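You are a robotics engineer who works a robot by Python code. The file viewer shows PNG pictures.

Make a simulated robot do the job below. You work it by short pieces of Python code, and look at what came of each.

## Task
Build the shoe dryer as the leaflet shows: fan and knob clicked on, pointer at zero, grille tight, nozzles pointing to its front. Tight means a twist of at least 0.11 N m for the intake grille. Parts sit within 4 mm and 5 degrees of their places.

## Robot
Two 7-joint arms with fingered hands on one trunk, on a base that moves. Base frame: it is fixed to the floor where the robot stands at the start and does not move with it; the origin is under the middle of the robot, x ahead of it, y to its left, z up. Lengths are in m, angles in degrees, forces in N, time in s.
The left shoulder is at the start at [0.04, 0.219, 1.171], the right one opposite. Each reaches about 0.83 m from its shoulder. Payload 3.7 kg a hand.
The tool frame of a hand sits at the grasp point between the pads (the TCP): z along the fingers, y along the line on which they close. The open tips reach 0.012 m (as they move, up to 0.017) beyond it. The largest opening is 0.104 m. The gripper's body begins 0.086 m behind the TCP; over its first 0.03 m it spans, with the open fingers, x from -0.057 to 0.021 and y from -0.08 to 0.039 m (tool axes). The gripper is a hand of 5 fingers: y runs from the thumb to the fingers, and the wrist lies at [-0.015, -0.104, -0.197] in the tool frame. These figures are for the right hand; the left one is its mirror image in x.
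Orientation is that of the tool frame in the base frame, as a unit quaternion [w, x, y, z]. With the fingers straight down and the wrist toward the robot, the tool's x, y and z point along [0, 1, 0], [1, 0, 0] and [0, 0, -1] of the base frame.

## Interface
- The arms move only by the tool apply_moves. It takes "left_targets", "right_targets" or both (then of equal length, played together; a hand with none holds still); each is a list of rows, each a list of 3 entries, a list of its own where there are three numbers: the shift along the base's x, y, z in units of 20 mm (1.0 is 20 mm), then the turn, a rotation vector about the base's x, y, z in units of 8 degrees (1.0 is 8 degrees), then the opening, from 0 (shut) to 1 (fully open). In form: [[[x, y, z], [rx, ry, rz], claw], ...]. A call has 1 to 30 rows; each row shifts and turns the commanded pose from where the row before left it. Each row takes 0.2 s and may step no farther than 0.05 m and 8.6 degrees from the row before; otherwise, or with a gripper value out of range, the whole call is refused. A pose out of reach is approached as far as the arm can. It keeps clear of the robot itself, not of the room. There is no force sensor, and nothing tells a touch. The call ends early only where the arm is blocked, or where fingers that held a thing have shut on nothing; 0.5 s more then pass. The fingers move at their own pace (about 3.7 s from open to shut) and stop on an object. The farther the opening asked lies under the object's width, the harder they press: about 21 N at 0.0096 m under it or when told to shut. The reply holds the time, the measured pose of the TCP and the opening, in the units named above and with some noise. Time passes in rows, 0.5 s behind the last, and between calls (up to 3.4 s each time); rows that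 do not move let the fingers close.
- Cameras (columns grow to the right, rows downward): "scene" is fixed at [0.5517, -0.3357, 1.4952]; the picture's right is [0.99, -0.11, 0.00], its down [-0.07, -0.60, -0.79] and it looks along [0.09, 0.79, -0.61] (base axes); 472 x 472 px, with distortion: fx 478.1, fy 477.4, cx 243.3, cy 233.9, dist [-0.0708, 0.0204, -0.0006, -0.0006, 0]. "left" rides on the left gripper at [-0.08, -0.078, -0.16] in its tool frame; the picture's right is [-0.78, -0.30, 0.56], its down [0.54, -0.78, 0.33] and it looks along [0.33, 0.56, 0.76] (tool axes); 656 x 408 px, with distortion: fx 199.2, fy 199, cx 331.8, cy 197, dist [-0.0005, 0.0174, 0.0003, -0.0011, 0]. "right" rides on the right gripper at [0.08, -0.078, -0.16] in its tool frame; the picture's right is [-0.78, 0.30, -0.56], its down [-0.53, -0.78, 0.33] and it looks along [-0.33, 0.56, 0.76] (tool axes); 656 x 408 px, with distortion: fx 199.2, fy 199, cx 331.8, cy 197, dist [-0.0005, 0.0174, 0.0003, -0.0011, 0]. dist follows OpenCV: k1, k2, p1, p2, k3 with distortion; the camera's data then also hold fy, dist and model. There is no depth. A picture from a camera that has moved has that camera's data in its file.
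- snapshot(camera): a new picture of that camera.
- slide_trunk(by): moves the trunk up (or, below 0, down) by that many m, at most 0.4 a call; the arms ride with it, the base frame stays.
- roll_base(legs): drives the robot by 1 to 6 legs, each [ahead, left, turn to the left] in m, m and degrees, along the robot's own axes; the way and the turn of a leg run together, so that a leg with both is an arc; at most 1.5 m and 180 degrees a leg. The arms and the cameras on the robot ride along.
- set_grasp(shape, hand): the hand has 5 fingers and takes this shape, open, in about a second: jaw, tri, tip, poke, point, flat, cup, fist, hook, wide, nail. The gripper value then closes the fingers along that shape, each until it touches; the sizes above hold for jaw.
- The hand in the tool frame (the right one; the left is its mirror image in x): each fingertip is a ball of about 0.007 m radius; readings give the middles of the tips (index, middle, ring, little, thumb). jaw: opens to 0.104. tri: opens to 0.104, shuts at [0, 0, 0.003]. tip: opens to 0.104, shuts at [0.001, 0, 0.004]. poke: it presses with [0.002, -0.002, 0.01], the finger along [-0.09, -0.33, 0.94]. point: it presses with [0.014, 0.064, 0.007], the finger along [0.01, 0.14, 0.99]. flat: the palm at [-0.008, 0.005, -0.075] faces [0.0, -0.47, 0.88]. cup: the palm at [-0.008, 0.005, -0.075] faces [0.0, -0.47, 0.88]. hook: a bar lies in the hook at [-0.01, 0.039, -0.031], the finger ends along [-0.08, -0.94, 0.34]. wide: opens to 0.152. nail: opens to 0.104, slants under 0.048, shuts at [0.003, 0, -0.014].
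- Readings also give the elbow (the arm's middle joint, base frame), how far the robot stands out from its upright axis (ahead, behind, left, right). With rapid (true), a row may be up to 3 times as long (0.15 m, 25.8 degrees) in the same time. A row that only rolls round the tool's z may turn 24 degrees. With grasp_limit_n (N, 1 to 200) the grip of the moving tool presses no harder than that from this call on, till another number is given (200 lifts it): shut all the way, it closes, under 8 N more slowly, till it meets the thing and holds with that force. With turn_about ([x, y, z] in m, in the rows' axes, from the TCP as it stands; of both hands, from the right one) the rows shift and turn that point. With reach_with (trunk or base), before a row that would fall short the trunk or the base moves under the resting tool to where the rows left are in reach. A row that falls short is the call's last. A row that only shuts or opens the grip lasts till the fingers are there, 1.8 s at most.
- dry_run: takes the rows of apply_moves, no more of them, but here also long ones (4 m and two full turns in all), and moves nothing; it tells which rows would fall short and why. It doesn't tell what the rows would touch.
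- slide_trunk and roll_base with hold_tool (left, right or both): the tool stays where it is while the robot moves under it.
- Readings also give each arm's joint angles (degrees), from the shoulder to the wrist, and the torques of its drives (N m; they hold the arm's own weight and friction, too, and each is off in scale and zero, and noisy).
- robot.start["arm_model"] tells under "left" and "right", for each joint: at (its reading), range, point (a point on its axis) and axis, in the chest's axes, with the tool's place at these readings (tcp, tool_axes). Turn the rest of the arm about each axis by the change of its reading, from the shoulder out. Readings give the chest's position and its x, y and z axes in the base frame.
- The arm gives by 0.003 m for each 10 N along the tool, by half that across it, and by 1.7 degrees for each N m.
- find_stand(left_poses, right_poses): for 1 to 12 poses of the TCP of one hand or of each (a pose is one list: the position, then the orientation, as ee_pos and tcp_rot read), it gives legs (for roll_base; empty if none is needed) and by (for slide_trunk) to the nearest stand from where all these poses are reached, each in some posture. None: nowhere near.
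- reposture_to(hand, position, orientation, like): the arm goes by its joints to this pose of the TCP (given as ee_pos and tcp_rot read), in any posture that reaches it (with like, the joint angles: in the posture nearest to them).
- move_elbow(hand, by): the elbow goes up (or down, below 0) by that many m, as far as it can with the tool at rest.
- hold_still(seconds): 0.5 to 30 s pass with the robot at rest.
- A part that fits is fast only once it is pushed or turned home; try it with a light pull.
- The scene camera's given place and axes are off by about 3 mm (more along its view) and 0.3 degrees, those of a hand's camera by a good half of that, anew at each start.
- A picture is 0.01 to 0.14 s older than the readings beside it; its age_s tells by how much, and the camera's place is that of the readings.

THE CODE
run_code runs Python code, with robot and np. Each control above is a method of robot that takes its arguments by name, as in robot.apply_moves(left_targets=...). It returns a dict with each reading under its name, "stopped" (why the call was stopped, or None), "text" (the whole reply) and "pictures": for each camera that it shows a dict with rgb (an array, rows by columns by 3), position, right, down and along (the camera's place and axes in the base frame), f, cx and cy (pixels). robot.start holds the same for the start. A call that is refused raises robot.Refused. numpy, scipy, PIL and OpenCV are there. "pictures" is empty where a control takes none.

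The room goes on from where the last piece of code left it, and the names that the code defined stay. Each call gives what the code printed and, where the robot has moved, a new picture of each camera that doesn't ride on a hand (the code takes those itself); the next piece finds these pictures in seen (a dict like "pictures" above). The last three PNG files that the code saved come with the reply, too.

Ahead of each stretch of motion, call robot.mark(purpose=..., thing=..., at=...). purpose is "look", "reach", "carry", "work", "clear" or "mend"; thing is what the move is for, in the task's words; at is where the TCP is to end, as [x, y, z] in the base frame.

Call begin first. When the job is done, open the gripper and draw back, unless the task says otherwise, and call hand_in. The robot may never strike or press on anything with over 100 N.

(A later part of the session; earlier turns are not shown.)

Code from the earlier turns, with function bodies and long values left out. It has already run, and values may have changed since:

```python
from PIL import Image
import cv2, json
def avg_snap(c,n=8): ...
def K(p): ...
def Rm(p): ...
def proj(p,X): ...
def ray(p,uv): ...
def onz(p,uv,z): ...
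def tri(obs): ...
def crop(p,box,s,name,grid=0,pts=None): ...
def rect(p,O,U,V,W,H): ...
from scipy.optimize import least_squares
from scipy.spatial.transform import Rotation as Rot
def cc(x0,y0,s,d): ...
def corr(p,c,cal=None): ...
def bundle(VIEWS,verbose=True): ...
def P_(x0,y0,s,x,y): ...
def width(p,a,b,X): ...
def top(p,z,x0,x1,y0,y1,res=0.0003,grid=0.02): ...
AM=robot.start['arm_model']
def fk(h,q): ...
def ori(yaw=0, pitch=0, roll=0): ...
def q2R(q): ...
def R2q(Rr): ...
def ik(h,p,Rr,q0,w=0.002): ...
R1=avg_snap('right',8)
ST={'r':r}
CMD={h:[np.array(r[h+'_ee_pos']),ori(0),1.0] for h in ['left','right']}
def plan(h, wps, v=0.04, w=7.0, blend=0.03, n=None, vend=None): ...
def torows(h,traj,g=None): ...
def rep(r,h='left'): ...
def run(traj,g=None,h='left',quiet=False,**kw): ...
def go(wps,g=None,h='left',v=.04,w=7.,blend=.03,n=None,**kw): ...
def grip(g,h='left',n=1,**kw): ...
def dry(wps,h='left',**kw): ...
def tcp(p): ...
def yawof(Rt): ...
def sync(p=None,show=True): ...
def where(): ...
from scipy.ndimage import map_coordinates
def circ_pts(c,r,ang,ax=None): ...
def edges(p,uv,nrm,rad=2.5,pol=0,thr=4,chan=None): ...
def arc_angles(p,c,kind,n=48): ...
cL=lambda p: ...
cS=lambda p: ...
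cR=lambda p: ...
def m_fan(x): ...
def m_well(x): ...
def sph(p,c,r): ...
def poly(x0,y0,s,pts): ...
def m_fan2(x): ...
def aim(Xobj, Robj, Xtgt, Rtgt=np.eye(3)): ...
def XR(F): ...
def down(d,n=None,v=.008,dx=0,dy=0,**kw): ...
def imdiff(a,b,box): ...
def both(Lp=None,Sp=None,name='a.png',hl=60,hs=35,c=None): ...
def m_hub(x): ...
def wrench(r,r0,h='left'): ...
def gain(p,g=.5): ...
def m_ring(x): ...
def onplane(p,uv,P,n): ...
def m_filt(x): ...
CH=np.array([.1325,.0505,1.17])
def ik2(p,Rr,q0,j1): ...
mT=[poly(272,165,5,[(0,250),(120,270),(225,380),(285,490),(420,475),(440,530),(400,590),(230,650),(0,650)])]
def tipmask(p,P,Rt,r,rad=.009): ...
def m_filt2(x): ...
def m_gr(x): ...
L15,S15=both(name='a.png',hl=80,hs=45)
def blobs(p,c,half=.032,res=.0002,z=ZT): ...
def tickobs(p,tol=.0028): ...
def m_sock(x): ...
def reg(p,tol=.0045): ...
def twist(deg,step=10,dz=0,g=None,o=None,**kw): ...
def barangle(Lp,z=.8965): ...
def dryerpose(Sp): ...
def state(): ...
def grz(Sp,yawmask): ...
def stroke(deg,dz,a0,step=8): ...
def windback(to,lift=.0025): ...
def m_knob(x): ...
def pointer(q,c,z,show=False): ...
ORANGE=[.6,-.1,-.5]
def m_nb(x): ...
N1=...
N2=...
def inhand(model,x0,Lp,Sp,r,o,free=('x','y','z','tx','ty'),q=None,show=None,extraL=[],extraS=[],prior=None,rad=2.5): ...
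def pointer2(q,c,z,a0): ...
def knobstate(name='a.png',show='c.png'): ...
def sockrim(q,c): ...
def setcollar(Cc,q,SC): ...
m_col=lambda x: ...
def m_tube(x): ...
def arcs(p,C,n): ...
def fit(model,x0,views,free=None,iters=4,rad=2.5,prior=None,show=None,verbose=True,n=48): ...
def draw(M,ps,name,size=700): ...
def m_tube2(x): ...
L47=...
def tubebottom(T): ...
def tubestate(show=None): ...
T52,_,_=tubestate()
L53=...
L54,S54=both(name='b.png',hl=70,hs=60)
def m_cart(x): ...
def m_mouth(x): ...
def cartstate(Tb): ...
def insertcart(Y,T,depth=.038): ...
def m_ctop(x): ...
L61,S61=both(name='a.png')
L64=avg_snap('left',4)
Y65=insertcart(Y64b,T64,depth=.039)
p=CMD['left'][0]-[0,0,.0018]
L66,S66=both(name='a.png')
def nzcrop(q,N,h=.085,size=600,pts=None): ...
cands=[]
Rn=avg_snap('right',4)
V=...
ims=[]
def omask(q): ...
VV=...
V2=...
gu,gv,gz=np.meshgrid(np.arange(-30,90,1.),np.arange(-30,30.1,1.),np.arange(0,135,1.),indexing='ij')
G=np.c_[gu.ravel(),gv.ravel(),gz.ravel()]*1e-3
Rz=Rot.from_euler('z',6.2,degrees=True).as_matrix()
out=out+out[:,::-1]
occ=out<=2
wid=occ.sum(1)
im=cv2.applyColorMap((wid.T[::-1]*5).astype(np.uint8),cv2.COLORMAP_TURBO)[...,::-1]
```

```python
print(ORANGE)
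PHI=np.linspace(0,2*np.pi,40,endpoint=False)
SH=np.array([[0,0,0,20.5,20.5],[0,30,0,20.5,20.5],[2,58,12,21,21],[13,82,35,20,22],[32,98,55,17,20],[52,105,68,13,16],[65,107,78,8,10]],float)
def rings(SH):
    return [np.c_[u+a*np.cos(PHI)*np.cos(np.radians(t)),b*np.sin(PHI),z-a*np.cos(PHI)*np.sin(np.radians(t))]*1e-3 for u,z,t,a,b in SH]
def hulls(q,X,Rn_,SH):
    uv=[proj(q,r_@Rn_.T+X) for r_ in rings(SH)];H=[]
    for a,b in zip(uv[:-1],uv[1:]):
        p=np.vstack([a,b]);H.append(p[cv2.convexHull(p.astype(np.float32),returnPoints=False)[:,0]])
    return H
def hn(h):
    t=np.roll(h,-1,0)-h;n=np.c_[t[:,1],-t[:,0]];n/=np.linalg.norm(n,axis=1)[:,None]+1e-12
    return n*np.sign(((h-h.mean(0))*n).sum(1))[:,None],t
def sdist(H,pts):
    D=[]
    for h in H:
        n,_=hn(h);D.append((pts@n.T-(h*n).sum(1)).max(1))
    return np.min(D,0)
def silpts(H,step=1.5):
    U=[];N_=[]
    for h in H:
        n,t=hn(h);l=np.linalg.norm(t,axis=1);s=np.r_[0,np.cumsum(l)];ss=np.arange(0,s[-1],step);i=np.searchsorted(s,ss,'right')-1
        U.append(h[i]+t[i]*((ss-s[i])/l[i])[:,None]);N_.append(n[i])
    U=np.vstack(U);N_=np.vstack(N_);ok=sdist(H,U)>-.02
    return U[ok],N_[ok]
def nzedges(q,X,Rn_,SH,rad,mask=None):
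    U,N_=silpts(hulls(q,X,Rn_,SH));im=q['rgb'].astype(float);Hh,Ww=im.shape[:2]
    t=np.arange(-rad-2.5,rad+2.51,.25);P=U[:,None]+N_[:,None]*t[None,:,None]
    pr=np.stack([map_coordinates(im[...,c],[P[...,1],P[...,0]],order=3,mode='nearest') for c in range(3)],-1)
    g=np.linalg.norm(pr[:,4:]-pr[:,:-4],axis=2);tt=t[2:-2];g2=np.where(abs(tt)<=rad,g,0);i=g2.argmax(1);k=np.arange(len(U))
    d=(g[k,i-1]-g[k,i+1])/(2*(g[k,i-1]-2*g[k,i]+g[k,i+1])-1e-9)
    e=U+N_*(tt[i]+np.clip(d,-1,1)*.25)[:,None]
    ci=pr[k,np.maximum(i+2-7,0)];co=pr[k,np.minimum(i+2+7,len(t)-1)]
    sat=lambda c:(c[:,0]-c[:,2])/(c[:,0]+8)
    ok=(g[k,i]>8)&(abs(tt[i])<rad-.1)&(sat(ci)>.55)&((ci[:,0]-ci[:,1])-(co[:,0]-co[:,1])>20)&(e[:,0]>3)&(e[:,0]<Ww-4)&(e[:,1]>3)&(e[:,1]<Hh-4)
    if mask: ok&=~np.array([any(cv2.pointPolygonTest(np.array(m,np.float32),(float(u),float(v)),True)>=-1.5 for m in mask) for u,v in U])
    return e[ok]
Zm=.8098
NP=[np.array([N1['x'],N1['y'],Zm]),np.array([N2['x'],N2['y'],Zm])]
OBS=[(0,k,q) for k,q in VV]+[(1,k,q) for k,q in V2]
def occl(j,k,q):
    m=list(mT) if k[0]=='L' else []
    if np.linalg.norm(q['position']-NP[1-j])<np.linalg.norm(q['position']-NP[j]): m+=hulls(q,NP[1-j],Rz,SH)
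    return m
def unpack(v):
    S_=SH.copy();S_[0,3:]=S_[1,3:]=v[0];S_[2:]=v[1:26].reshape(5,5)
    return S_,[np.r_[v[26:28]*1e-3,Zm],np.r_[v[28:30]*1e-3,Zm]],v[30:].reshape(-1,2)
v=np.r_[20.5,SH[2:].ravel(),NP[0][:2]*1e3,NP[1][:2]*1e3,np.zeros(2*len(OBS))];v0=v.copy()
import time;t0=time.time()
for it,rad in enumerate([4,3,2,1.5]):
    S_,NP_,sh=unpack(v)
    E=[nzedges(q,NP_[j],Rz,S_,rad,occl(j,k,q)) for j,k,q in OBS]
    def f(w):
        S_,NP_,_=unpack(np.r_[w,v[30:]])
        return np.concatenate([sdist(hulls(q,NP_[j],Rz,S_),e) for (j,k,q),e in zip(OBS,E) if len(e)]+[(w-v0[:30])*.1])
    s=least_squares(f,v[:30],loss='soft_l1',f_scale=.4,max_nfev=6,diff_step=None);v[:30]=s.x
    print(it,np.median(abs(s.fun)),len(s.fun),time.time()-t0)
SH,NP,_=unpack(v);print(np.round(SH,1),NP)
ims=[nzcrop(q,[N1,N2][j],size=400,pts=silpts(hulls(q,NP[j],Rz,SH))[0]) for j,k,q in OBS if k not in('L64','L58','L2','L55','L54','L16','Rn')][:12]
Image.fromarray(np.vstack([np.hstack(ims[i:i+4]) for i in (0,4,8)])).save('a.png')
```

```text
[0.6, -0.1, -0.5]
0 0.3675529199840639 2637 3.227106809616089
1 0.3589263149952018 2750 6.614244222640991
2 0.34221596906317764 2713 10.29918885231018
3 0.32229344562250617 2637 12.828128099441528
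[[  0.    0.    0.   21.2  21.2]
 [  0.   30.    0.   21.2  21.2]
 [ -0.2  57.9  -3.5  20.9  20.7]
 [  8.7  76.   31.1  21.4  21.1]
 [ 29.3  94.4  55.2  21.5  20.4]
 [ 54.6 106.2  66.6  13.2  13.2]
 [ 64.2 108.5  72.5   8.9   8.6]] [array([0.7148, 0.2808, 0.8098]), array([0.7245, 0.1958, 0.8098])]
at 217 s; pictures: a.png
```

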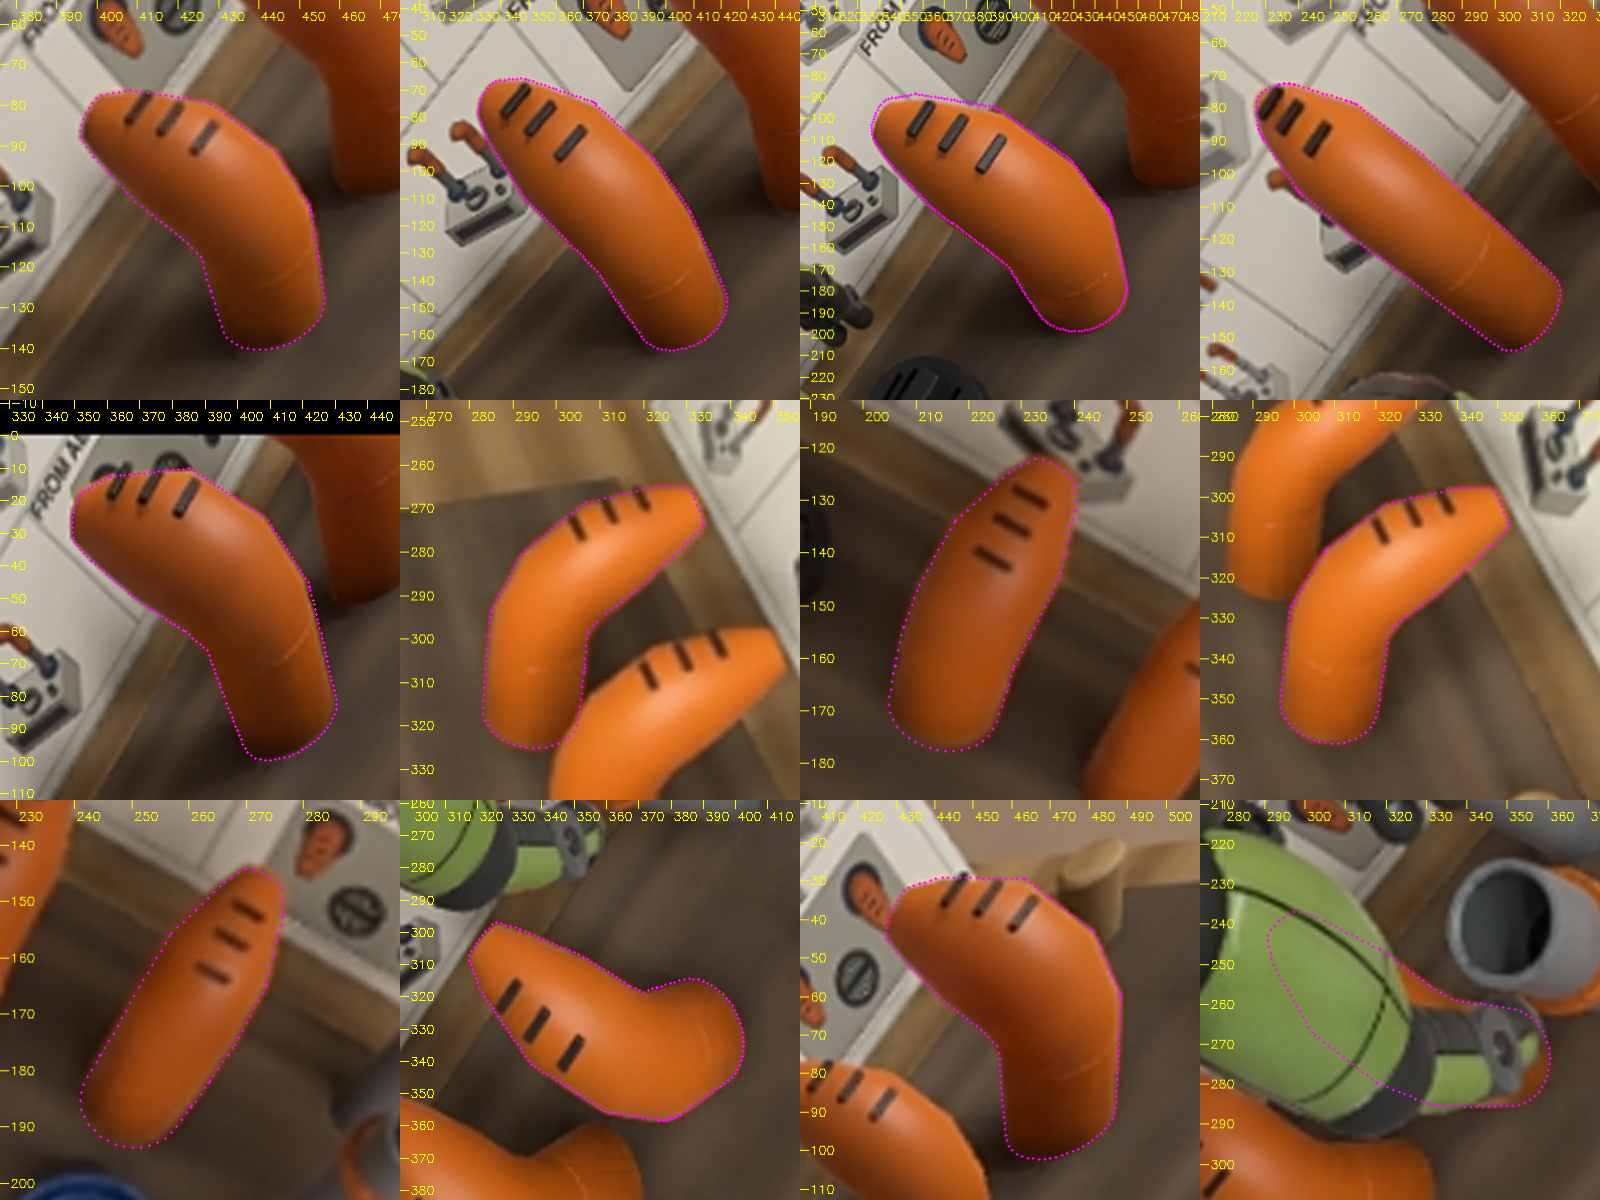

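```python
print([j['range'] for j in AM['left']['joints']] if 'joints' in AM['left'] else AM['left'])
r=ST['r'];qn=np.array(r['left_joint angles']);print(qn)
def nzR(a): return Rot.from_euler('z',a,degrees=True).as_matrix()
def gpose(X,a,u=.011,z=.079,lean=0,pitch=0):
    # tool pose that pinches the nozzle (base X, direction a) across its width at (u,z)
    R_=nzR(a)@Rot.from_euler('y',-lean,degrees=True).as_matrix()@ori(-90,pitch)
    return X+nzR(a)@[u,0,z]-R_@[0,-.0005,.0037],R_
for lean in [0,10]:
  for dz in [0,.06]:
    print('lean',lean,'dz',dz)
    for nm,X,a in [('N1',NP[0],6.2),('N1up',NP[0]+[0,0,.08],6.2),('Lhi',np.array([.592,.666,1.04]),186.5),('Llo',np.array([.592,.666,.972]),186.5),('Lout',np.array([.592,.666,1.04]),186.5),('N2',NP[1],6.2),('Rhi',np.array([.609,.512,1.04]),186.5),('Rlo',np.array([.609,.512,.972]),186.5)]:
        p,R_=gpose(X,a,lean=lean);print(' ',nm,np.round(p,3),ik('left',p-CH-[0,0,dz],R_,qn))
```

```text
{'at': [-12.88, 80.66, 52.4, 113.09, 85.25, -94.31, 15.54], 'range': [[-66.0, 170.0], [-23.0, 147.0], [-147.0, 147.0], [2.0, 144.0], [-164.0, 164.0], [-115.0, 115.0], [-172.0, 172.0]], 'point': [[0.0385, 0.1479, 0.001], [0.0385, 0.2164, 0.0011], [0.035, 0.3104, -0.0137], [0.0424, 0.5321, -0.0358], [0.1153, 0.5259, 0.0261], [0.2588, 0.4722, 0.1532], [0.292, 0.4723, 0.1093]], 'axis': [[0.0, -1.0, -0.0023], [0.9751, 0.0005, -0.2216], [0.036, -0.9871, 0.156], [0.6392, -0.0973, -0.7629], [-0.7208, 0.2701, -0.6384], [-0.2143, -0.9627, -0.1653], [-0.6031, -0.0027, 0.7976]], 'slides': [False, False, False, False, False, False, False], 'tcp': [0.3636, 0.4579, -0.044], 'tool_axes': [[0.0006, 1.0, 0.0039], [1.0, -0.0006, 0.0017], [0.0017, 0.0039, -1.0]]}
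[ 33.8  70.4  -8.3  93.2  80.4 -80.5 -10.4]
lean 0 dz 0
  N1 [0.726 0.281 0.892] (array([ 71.0531,  31.9291, -61.6384,  46.2649, 101.9691, -81.5168, -76.0397]), np.float64(9.430830706571252e-06))
  N1up [0.726 0.281 0.972] (array([ 80.4482,  34.2423, -66.7814,  49.4045, 107.3345, -85.6359, -70.2991]), np.float64(1.0900304324809658e-05))
  Lhi [0.581 0.665 1.123] (array([ 118.6864,   67.1546, -103.2062,   69.9537,   57.1145, -108.2822,   86.9172]), np.float64(1.9295513383276023e-05))
  Llo [0.581 0.665 1.055] (array([ 106.8906,   71.0524,  -98.0989,   75.2433,   55.9104, -103.5977,   92.9354]), np.float64(1.6869309712194117e-05))
  Lout [0.581 0.665 1.123] (array([ 118.6864,   67.1546, -103.2062,   69.9537,   57.1145, -108.2822,   86.9172]), np.float64(1.9295513383276023e-05))
  N2 [0.735 0.197 0.892] (array([ 71.3674,  23.8309, -62.1359,  47.3477,  98.1548, -77.3922, -68.1529]), np.float64(7.717369462716159e-06))
  Rhi [0.598 0.511 1.123] (array([ 130.6224,   55.3379, -121.7292,   87.0282,   78.471 , -112.6209,  114.6503]), np.float64(2.2048534709881424e-05))
  Rlo [0.598 0.511 1.055] (array([ 120.1798,   59.2161, -117.3554,   91.8727,   73.6883, -109.291 ,  120.2251]), np.float64(2.0851863937186226e-05))
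lean 0 dz 0.06
  N1 [0.726 0.281 0.892] (array([ 65.2836,  27.7848, -56.6344,  39.1467,  97.1557, -79.2999, -82.7124]), np.float64(1.1960982377872572e-05))
  N1up [0.726 0.281 0.972] (array([ 73.2683,  32.8186, -63.0342,  47.6439, 103.3852, -82.4256, -74.3222]), np.float64(9.540357342827278e-06))
  Lhi [0.581 0.665 1.123] (array([ 108.4027,   70.7121,  -98.7596,   74.7922,   56.0727, -104.2237,   92.2678]), np.float64(1.7189362858405226e-05))
  Llo [0.581 0.665 1.055] (array([ 94.8198,  72.5864, -92.7692,  77.2531,  54.4904, -98.4191,  97.6444]), np.float64(1.4272691027660076e-05))
  Lout [0.581 0.665 1.123] (array([ 108.4027,   70.7121,  -98.7596,   74.7922,   56.0727, -104.2237,   92.2678]), np.float64(1.7189362858405226e-05))
  N2 [0.735 0.197 0.892] (array([ 65.827 ,  20.0879, -58.0895,  40.4305,  93.9569, -74.8744, -74.8754]), np.float64(1.0056072468218865e-05))
  Rhi [0.598 0.511 1.123] (array([ 121.5332,   58.8485, -117.9322,   91.4537,   74.2958, -109.7151,  119.6365]), np.float64(2.0988689596464726e-05))
  Rlo [0.598 0.511 1.055] (array([ 109.1065,   61.1719, -112.4719,   93.7519,   68.8311, -105.8669,  124.1288]), np.float64(1.9800511342555477e-05))
lean 10 dz 0
  N1 [0.725 0.281 0.892] (array([ 65.2062,  38.7949, -57.7556,  62.5479,  97.1779, -72.4832, -73.5094]), np.float64(4.9477126272485485e-06))
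  N1up [0.725 0.281 0.972] (array([ 75.7822,  41.1428, -62.9515,  65.0181, 102.3886, -76.7209, -68.0825]), np.float64(6.178036863820469e-06))
  Lhi [0.582 0.665 1.123] (array([ 119.201 ,   59.4726, -109.7136,   58.2193,   60.3501, -110.1708,   78.9535]), np.float64(1.976039648482581e-05))
  Llo [0.582 0.665 1.055] (array([ 109.7493,   63.5988, -105.7922,   64.1521,   59.6431, -106.2091,   85.4651]), np.float64(1.720953498023625e-05))
  Lout [0.582 0.665 1.123] (array([ 119.201 ,   59.4726, -109.7136,   58.2193,   60.3501, -110.1708,   78.9535]), np.float64(1.976039648482581e-05))
  N2 [0.735 0.196 0.892] (array([ 66.7807,  30.401 , -60.5085,  63.3939,  92.1919, -68.6709, -64.5687]), np.float64(3.83657921107345e-06))
  Rhi [0.599 0.511 1.123] (array([ 131.1776,   47.8485, -129.484 ,   76.8814,   85.7429, -112.9995,  106.2226]), np.float64(2.3334526590320754e-05))
  Rlo [0.599 0.511 1.055] (array([ 120.9483,   52.4358, -123.1213,   81.9077,   80.3781, -110.7034,  112.1772]), np.float64(2.013952566571557e-05))
lean 10 dz 0.06
  N1 [0.725 0.281 0.892] (array([ 58.3932,  35.1932, -53.3417,  57.3498,  93.2599, -69.9774, -79.3747]), np.float64(4.50665954399357e-06))
  N1up [0.725 0.281 0.972] (array([ 67.7237,  39.6374, -59.1108,  63.6172,  98.4807, -73.4484, -71.9216]), np.float64(5.191509689631464e-06))
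  Lhi [0.582 0.665 1.123] (array([ 111.0039,   63.2323, -106.3497,   63.6543,   59.7759, -106.7385,   84.7791]), np.float64(1.75226851178866e-05))
  Llo [0.582 0.665 1.055] (array([  98.8392,   65.3795, -100.0543,   66.3478,   57.9318, -102.0178,   89.9077]), np.float64(1.5034785037353387e-05))
  Lout [0.582 0.665 1.123] (array([ 111.0039,   63.2323, -106.3497,   63.6543,   59.7759, -106.7385,   84.7791]), np.float64(1.75226851178866e-05))
  N2 [0.735 0.196 0.892] (array([ 60.2409,  27.2599, -56.9907,  58.2556,  88.594 , -65.8388, -70.4673]), np.float64(3.4980027294759633e-06))
  Rhi [0.599 0.511 1.123] (array([ 122.122 ,   52.0569, -123.6471,   81.4769,   80.8956, -111.1283,  111.549 ]), np.float64(2.0350481922953224e-05))
  Rlo [0.599 0.511 1.055] (array([ 111.2938,   54.5225, -118.711 ,   83.8263,   76.1677, -107.3426,  116.2419]), np.float64(1.8625829024744106e-05))
at 217 s; pictures: none, as the robot has not moved
```

```python
for X in NP:
    p,R_=gpose(X,6.2);q,_=ik('left',p-CH,R_,qn);P,_,pts,_=fk('left',q);print(np.round(pts+CH,3))
    seg=np.vstack([np.linspace(a,b,20) for a,b in zip(pts[:-1],pts[1:])])+CH
    print('clear to right tube top',np.linalg.norm(seg-[.609,.512,1.02],axis=1).min())
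pg,Rg_=gpose(NP[0],6.2)
wp=[(CMD['left'][0]+[0,0,.05],None),([pg[0],pg[1],1.02],Rg_),([pg[0],pg[1],.955],Rg_)]
dry(wp+[(pg,Rg_)],blend=.02)
# whole sequence in long rows
seq=wp+[(pg,Rg_),(pg+[0,0,.09],Rg_)]+[gpose(NP[0]+(np.array([.592,.666,1.05])-NP[0])*[t,t,1 if t>.3 else .8],6.2+180.3*t) for t in (.25,.5,.75,1)]+[gpose(np.array([.592,.666,.972]),186.5)]
seq[0]=(seq[0][0],CMD['left'][1])
print(robot.dry_run(left_targets=torows('left',[(np.array(a),b) for a,b in seq]))['text'])
```

```text
[[0.171 0.198 1.171]
 [0.171 0.267 1.171]
 [0.247 0.317 1.145]
 [0.438 0.42  1.09 ]
 [0.533 0.422 1.085]
 [0.729 0.387 1.09 ]
 [0.733 0.354 1.046]]
clear to right tube top 0.1218466817697125
[[0.171 0.198 1.171]
 [0.171 0.267 1.171]
 [0.254 0.305 1.143]
 [0.456 0.379 1.086]
 [0.551 0.366 1.081]
 [0.739 0.302 1.09 ]
 [0.743 0.269 1.046]]
clear to right tube top 0.1687027082558867
every row is in reach
left fingertips at the last pose, as now bent (base frame): [[0.72, 0.253, 0.888], [0.738, 0.255, 0.888], [0.75, 0.291, 0.949], [0.762, 0.294, 0.955], [0.724, 0.311, 0.889]]
every row is in reach
left fingertips at the last pose, as now bent (base frame): [[0.586, 0.695, 1.05], [0.569, 0.693, 1.05], [0.556, 0.657, 1.111], [0.545, 0.654, 1.117], [0.583, 0.637, 1.051]]
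at 217 s; pictures: scene
```

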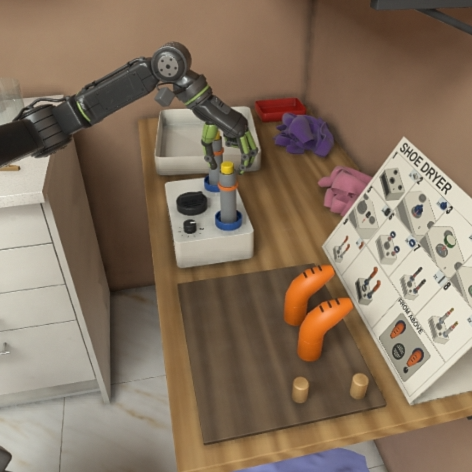

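```python
pg,Rg_=gpose(NP[0],6.2)
robot.mark(purpose='reach',thing='first nozzle',at=[float(x) for x in pg])
wp=[(CMD['left'][0]+[0,0,.05],None),([pg[0],pg[1],1.01],Rg_),([pg[0],pg[1],.935],Rg_)]
r=go(wp,g=[.4,.4,.45,.52,.58],blend=.025)
L67,S67=both(name='a.png',hl=90,hs=50,c=pg+[0.01,0,.02])
Image.fromarray(cv2.resize(L67['rgb'],None,fx=2,fy=2,interpolation=cv2.INTER_CUBIC)).save('b.png')
def nzfit(X,Rn_,views,free=(0,1,2,3,4,5),rads=(4,3,2,1.5),show=None,sig=(5,5,5,5,5,5),ex=None):
    # views: [(cam,mask)], params: shift mm, rotvec deg (base axes)
    free=list(free);w=np.zeros(6)
    def pose(w): return X+w[:3]*1e-3,Rot.from_rotvec(np.radians(w[3:])).as_matrix()@Rn_
    for rad in rads:
        E=[nzedges(q,*pose(w),SH,rad,m) for q,m in views]
        def f(x):
            u=w.copy();u[free]=x
            return np.concatenate([sdist(hulls(q,*pose(u),SH),e) for (q,m),e in zip(views,E) if len(e)]+[u/np.array(sig)*.3]+([ex(*pose(u))] if ex else []))
        s=least_squares(f,w[free],loss='soft_l1',f_scale=.4,max_nfev=15);w[free]=s.x
    X2,R2_=pose(w)
    print('base',np.round(X2,4),'dir %.1f'%(np.degrees(np.arctan2(R2_[1,0],R2_[0,0]))%360),'lean deg',np.round(np.degrees(R2_[:2,2]),1),'res %.2f'%np.median(abs(s.fun)),[len(e) for e in E])
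    if show:
        ims=[]
        for (q,m),e in zip(views,E):
            U=silpts(hulls(q,X2,R2_,SH))[0];c=(U.max(0)+U.min(0))/2;h=(U.max(0)-U.min(0)).max()*.7;x0,y0=np.round(c-h);h=round(h)
            im=crop(q,(x0,y0,x0+2*h,y0+2*h),350/h,None,10,U)
            for a in e: cv2.circle(im,(int(round((a[0]-x0)*350/h)),int(round((a[1]-y0)*350/h))),1,(0,255,255),-1)
            ims.append(cv2.resize(im,(700,700)))
        Image.fromarray(np.hstack(ims)).save(show)
    return X2,R2_
def nzviews(Lp,Sp,q=None):
    P,Rt=tcp(Lp);r=ST['r'];q=q or cL(Lp);sh=q['position']-cL(Lp)['position']
    return [(q,list(mT)+tipmask(q,P+sh,Rt,r,.008)),(cS(Sp),tipmask(cS(Sp),P+sh,Rt,r,.008))]
vs=nzviews(L67,S67);vs[1][1].extend(hulls(vs[1][0],NP[1],Rz,SH))
X67,Q67=nzfit(NP[0],nzR(6.2),vs,free=(0,1,5),show='c.png');where()
nzfit(NP[0],nzR(6.2),vs[:1],free=(0,1,5));nzfit(NP[0],nzR(6.2),vs[1:],free=(0,1,5));
```

```text
t 221.4 stopped None pos [0.7254 0.28   0.9341] err mm [-0.3 -1.5 -0.9] rot err [ 0.34  0.13 -0.13] w 0.0615
   q [66.1, 27.0, -34.0, 50.6, 79.8, -95.8, -71.0] tq [18.07, 1.31, 3.45, 2.9, 0.73, 0.02, 0.06] chest [0.1348, 0.0489, 1.167]
   tips [[-0.0081, 0.0368, 0.0044], [0.0095, 0.0379, 0.0031], [0.0243, -0.0073, -0.0559], [0.0367, -0.0087, -0.0617], [0.0001, -0.0379, 0.0034]]
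base [0.7164 0.2807 0.8098] dir 6.1 lean deg [0. 0.] res 0.32 [115, 83]
tcp [0.7259 0.2815 0.9348] off mm [ 0.1  0.  -0.2] rot [ 0.09  0.03 -0.16]
base [0.7171 0.2802 0.8098] dir 7.2 lean deg [0. 0.] res 0.15 [114]
base [0.7153 0.2803 0.8098] dir 5.4 lean deg [0. 0.] res 0.12 [81]
at 221 s; pictures: scene, a.png, b.png, c.png
```

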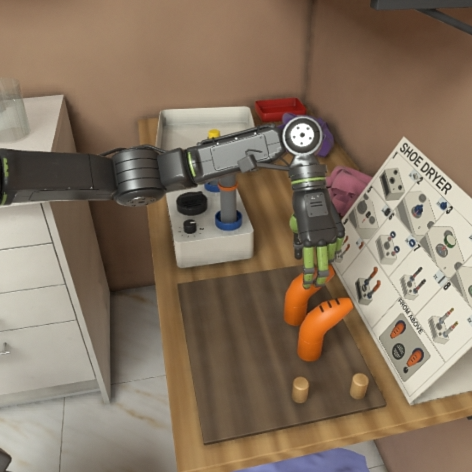

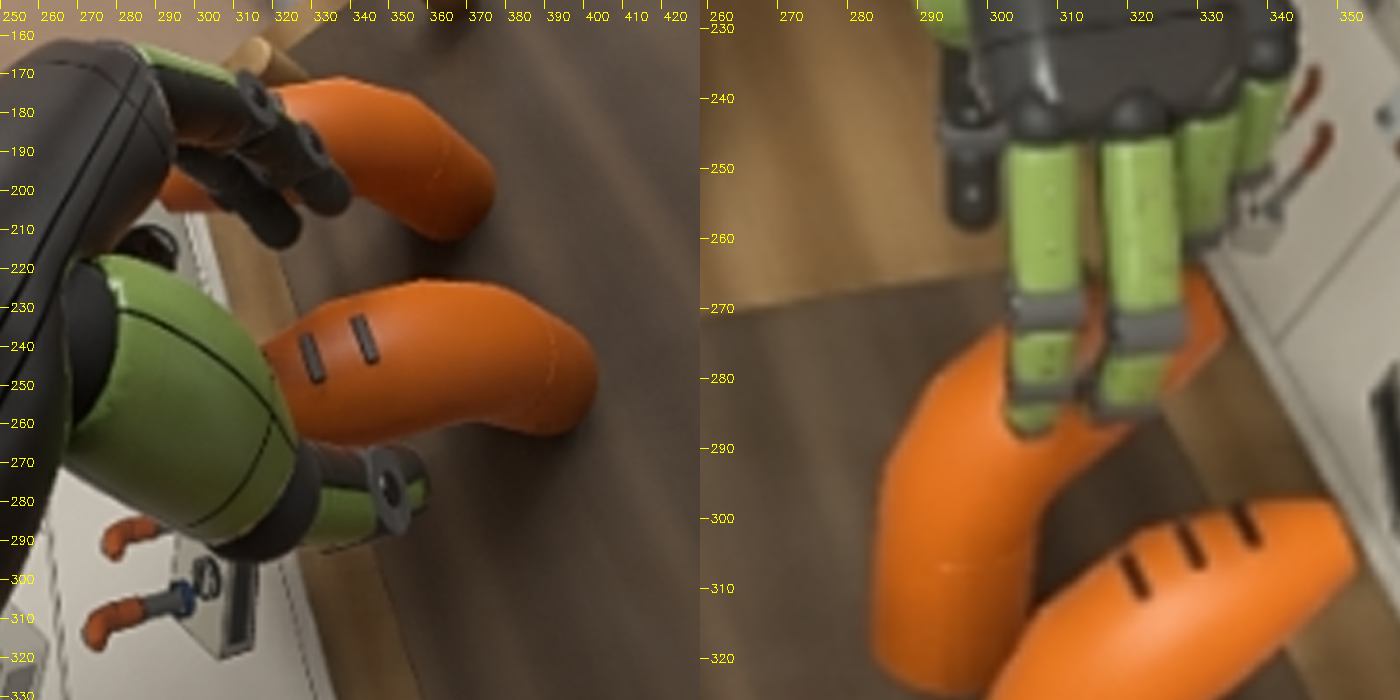

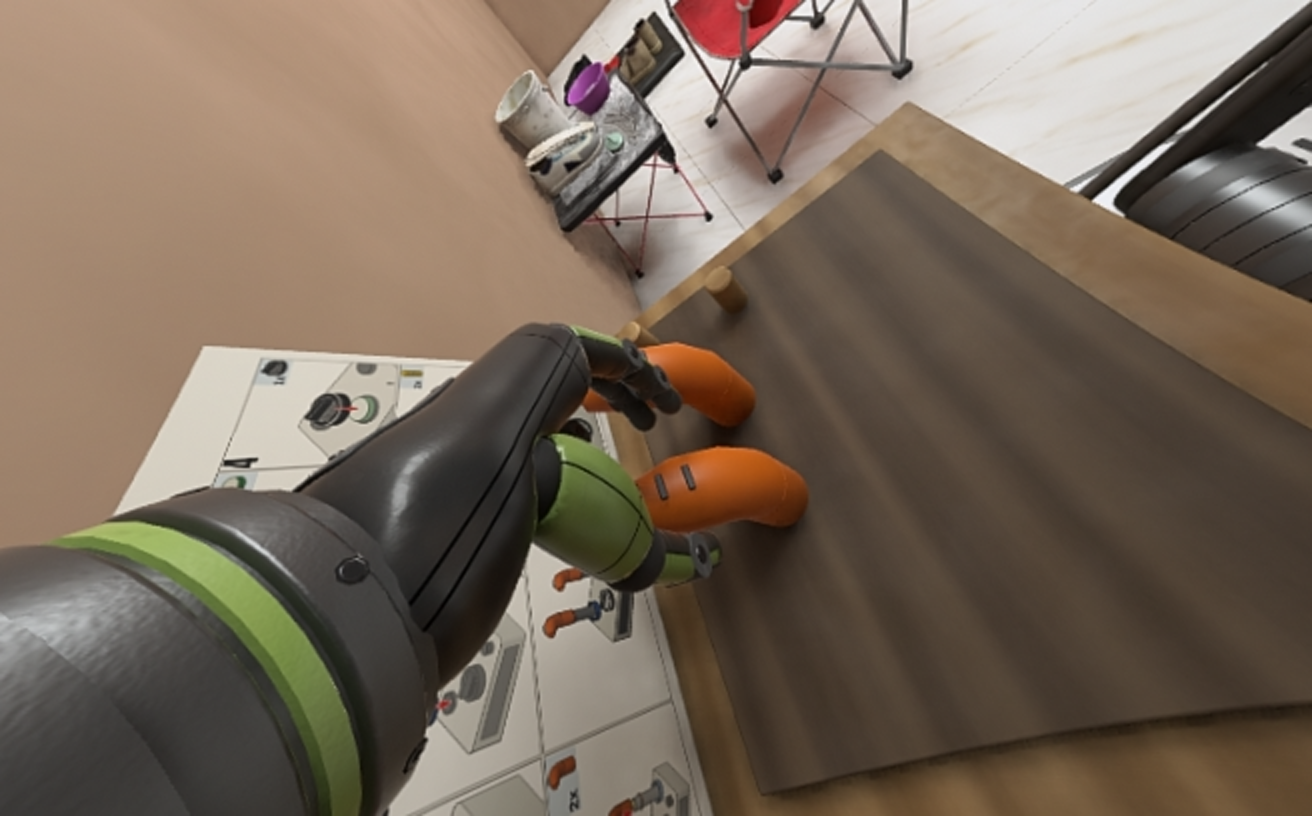

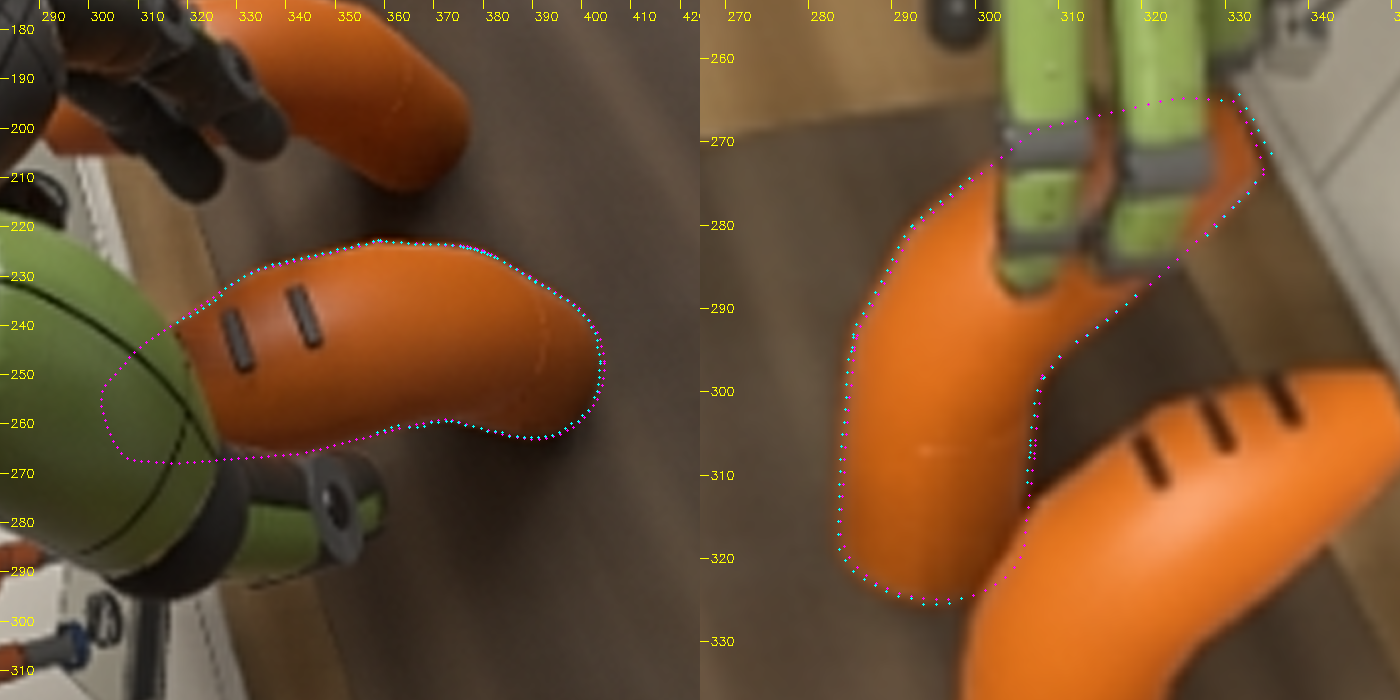

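```python
def toolgrid(Lp,Sp,x=.026):
    P,Rt=tcp(Lp);q=cS(Sp);u,v=np.round(proj(q,P+Rt@[x,0,-.04])[0]);s=14;h=25
    im=crop(gain(q,.6),(u-h,v-h,u+h,v+h),s,None,0)
    for z in [-.02,-.03,-.04,-.05,-.06]:
        for y in [-.02,-.01,0,.01,.02,.03]:
            a=(proj(q,P+Rt@[x,y,z])[0]-[u-h,v-h])*s;cv2.circle(im,(int(a[0]),int(a[1])),3 if y==0 else 2,(255,0,0) if y==0 else (255,0,255),-1)
            if y==-.02: cv2.putText(im,'%d'%round(z*1e3),(int(a[0])-35,int(a[1])+4),0,.45,(255,255,0),1)
    return im
Image.fromarray(np.hstack([toolgrid(L61,S61),toolgrid(L67,S67)])).save('a.png')
```

```text
at 221 s; pictures: a.png
```

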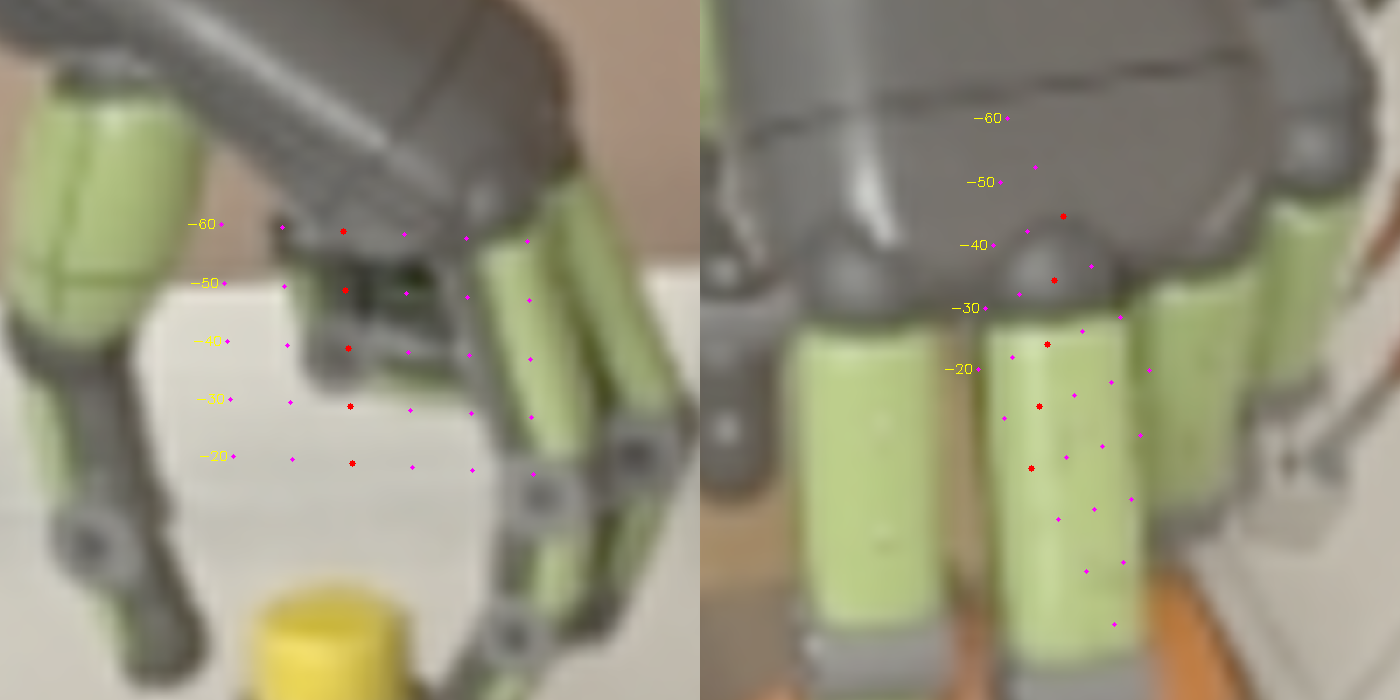

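```python
GU,GZ=.0195,.086
pg,Rg_=gpose(np.array([.716,.2804,Zm]),6.2,GU,GZ)
robot.mark(purpose='reach',thing='first nozzle',at=[float(x) for x in pg])
r=go([(pg,Rg_)],v=.014)
r=grip(0,grasp_limit_n=20)
L68,S68=both(name='a.png',hl=90,hs=50,c=pg+[0.0,0,-.02])
vs=nzviews(L68,S68);vs[1][1].extend(hulls(vs[1][0],NP[1],Rz,SH))
X68,Q68=nzfit(X67,Q67,vs,show='c.png');where()
nzfit(X67,Q67,vs[:1],free=(0,1,3,4,5));
```

```text
t 223.2 stopped None pos [0.7347 0.2828 0.8999] err mm [-0.7  0.8  0.4] rot err [ 0.23 -0.1  -0.13] w 0.062
   q [65.5, 24.7, -34.6, 43.5, 78.4, -92.5, -76.8] tq [16.17, 1.52, 2.71, 3.07, 0.52, -0.06, 0.12] chest [0.1345, 0.0487, 1.167]
   tips [[-0.0081, 0.0368, 0.0044], [0.0095, 0.0379, 0.0031], [0.0241, -0.0072, -0.0545], [0.0367, -0.0087, -0.0617], [0.0001, -0.0379, 0.0034]]
t 225.1 stopped None pos [0.7355 0.2829 0.8979] err mm [ 0.1  0.9 -1.6] rot err [ 0.11  0.01 -0.01] w 0.0346
   q [65.5, 24.7, -34.7, 43.4, 78.4, -92.6, -76.8] tq [17.6, 0.6, 3.07, 3.33, 0.59, 0.14, -0.01] chest [0.1346, 0.0488, 1.167]
   tips [[-0.008, 0.0238, 0.0036], [0.0084, 0.0231, 0.0031], [0.0252, -0.0067, -0.0609], [0.0365, -0.0073, -0.0674], [0.0, -0.0277, 0.0029]]
base [0.7152 0.2789 0.8112] dir 6.9 lean deg [0.9 2.3] res 0.11 [94, 56]
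tcp [0.734  0.2826 0.899 ] off mm [-1.4  0.6 -0.5] rot [ 0.11  0.09 -0.08]
base [0.7155 0.2786 0.8098] dir 8.3 lean deg [1.2 1.8] res 0.10 [96]
at 225 s; pictures: scene, a.png, c.png
```

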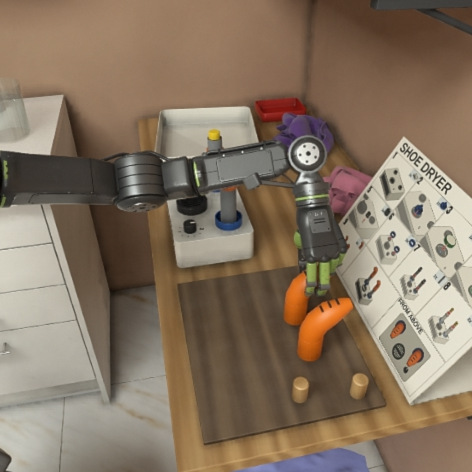

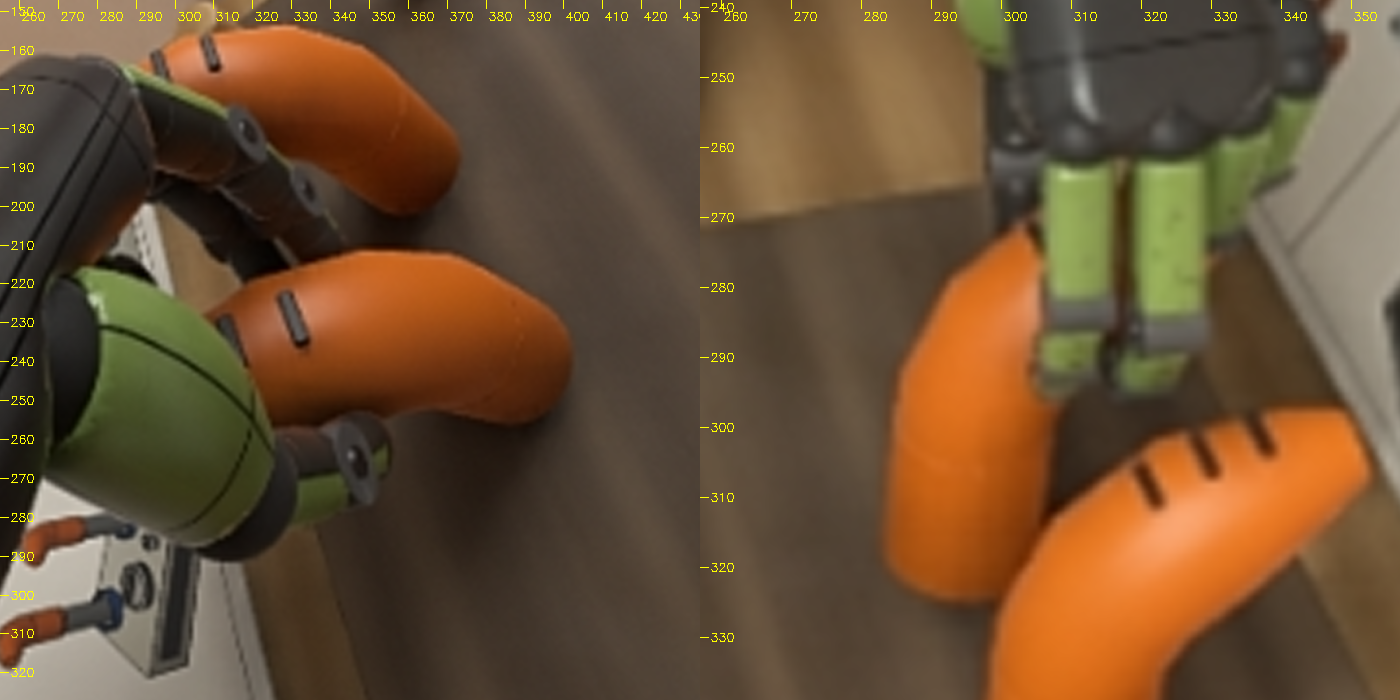

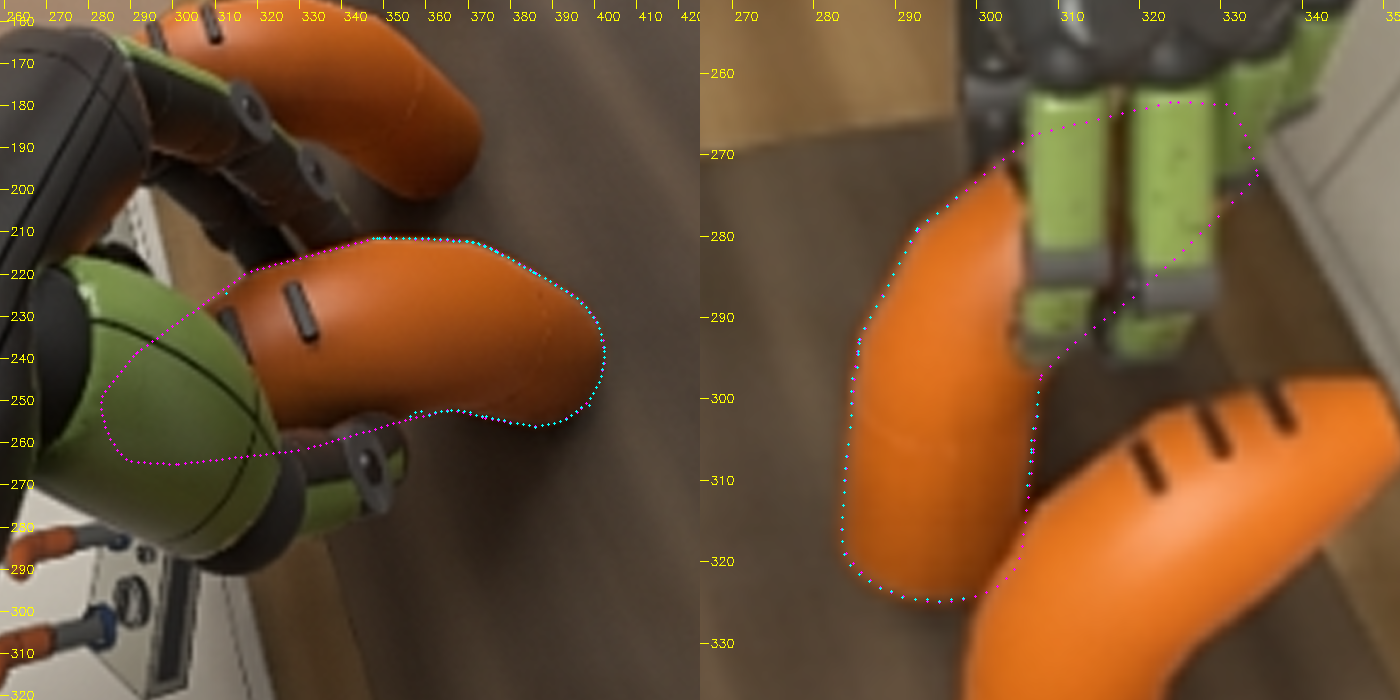

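```python
TLx=np.array([T52['x'],T52['y'],T52['z']])
robot.mark(purpose='carry',thing='first nozzle',at=[float(x) for x in gpose(TLx-[0,0,.027],186.5,GU,GZ)[0]])
r0=ST['r']
r=go([(CMD['left'][0]+[0,0,.065],None)],v=.016)
print(wrench(r,r0))
L69,S69=both(name='a.png',hl=90,hs=50,c=CMD['left'][0]+[0.0,0,-.04])
vs=nzviews(L69,S69)
X69,Q69=nzfit(X68+[0,0,.065],Q68,vs,show='c.png');where()
```

```text
t 226.8 stopped None pos [0.7368 0.2811 0.9634] err mm [ 1.4 -0.9 -1.1] rot err [ 0.11  0.01 -0.01] w 0.0345
   q [70.8, 25.3, -33.6, 46.0, 78.8, -98.2, -71.6] tq [17.91, 1.5, 3.62, 2.81, 0.83, -0.08, 0.07] chest [0.1349, 0.0489, 1.167]
   tips [[-0.008, 0.0238, 0.0036], [0.0084, 0.0231, 0.0031], [0.0248, -0.0044, -0.0648], [0.0367, -0.0047, -0.0717], [0.0, -0.0277, 0.0029]]
[-1.3  0.4  1.6]
base [0.7192 0.2799 0.8751] dir 8.1 lean deg [-0.8  1.7] res 0.21 [96, 72]
tcp [0.7351 0.2832 0.9647] off mm [-0.3  1.2  0.2] rot [ 0.16 -0.02 -0.14]
at 227 s; pictures: scene, a.png, c.png
```

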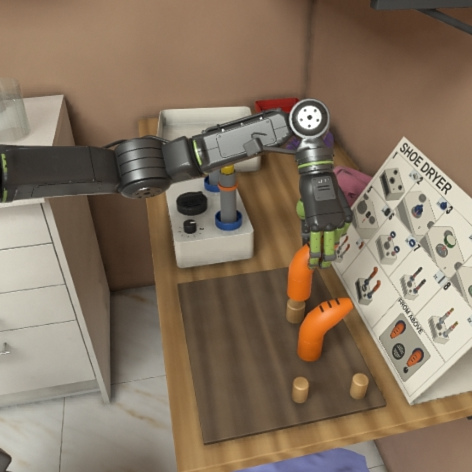

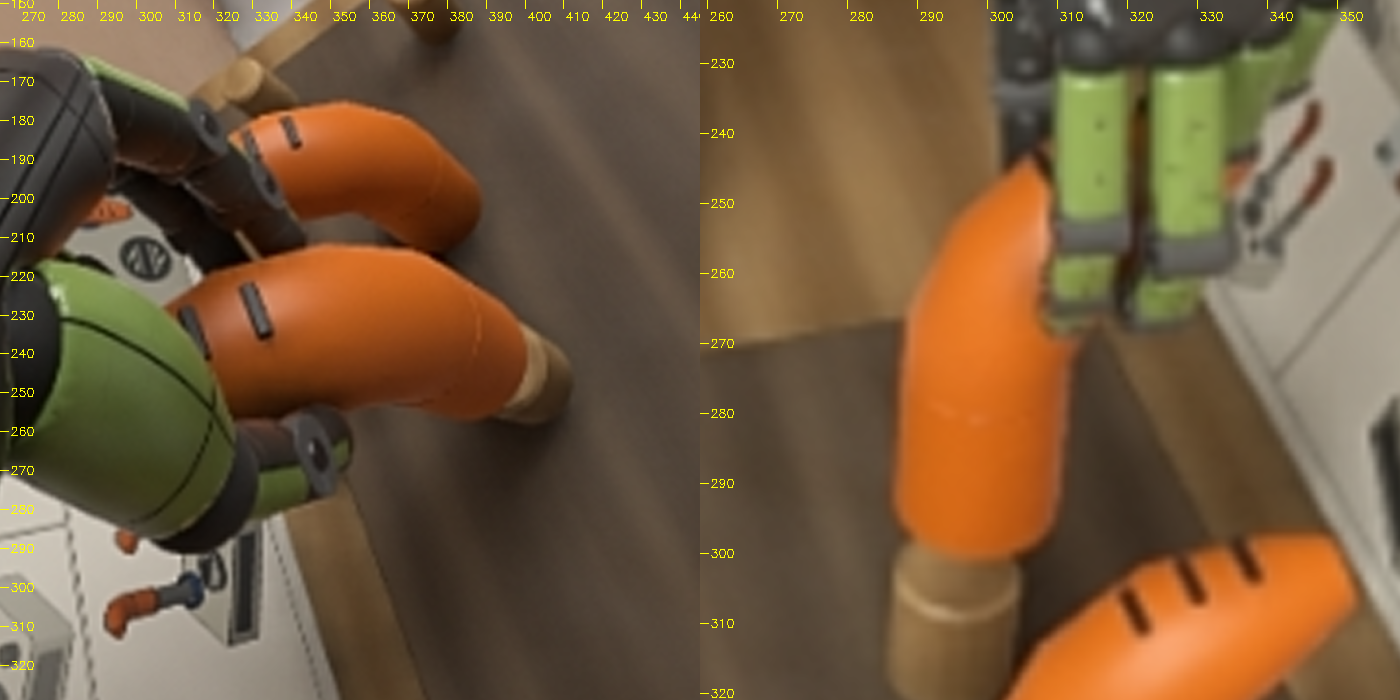

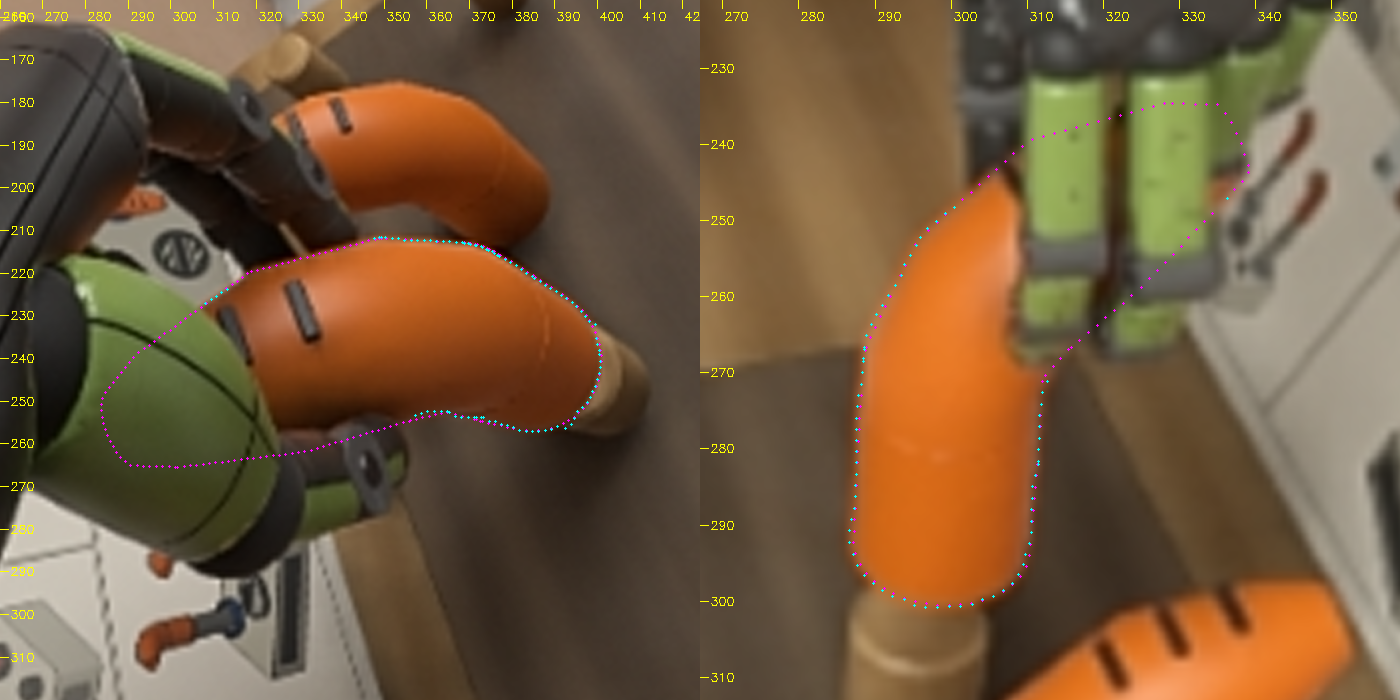

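```python
def carrywp(X,Q,Tx,mid):
    a0=np.degrees(np.arctan2(Q[1,0],Q[0,0]))
    pts=[(m,a0+(186.5-a0)*t) for m,t in mid]+[([Tx[0],Tx[1],1.046],186.5),([Tx[0],Tx[1],1.028],186.5)]
    return [aim(X,Q,p,nzR(a)) for p,a in pts]
wp=carrywp(X69,Q69,TLx,[([.705,.36,1.0],.3),([.675,.52,1.046],.62)])
tr_=plan('left',wp,w=8.2,blend=.08);print(len(tr_))
P0,R0c=CMD['left'][:2];o=R0c.T@(X69-P0)
print(np.round([p+R_@o for p,R_ in tr_],3))
print(robot.dry_run(left_targets=torows('left',tr_))['text'])
```

```text
25
[[0.718 0.284 0.882]
 [0.716 0.294 0.897]
 [0.713 0.305 0.915]
 [0.711 0.317 0.934]
 [0.709 0.329 0.952]
 [0.707 0.341 0.97 ]
 [0.705 0.355 0.986]
 [0.702 0.371 0.998]
 [0.699 0.39  1.008]
 [0.695 0.41  1.015]
 [0.691 0.432 1.021]
 [0.687 0.454 1.028]
 [0.683 0.477 1.034]
 [0.678 0.498 1.039]
 [0.672 0.518 1.043]
 [0.665 0.537 1.045]
 [0.656 0.554 1.046]
 [0.647 0.571 1.046]
 [0.638 0.588 1.046]
 [0.628 0.605 1.046]
 [0.618 0.622 1.046]
 [0.608 0.639 1.046]
 [0.598 0.657 1.046]
 [0.592 0.666 1.04 ]
 [0.592 0.666 1.028]]
every row is in reach
left fingertips at the last pose, as now bent (base frame): [[0.58, 0.692, 1.112], [0.563, 0.691, 1.112], [0.549, 0.663, 1.181], [0.537, 0.662, 1.187], [0.576, 0.641, 1.114]]
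at 227 s; pictures: scene
```

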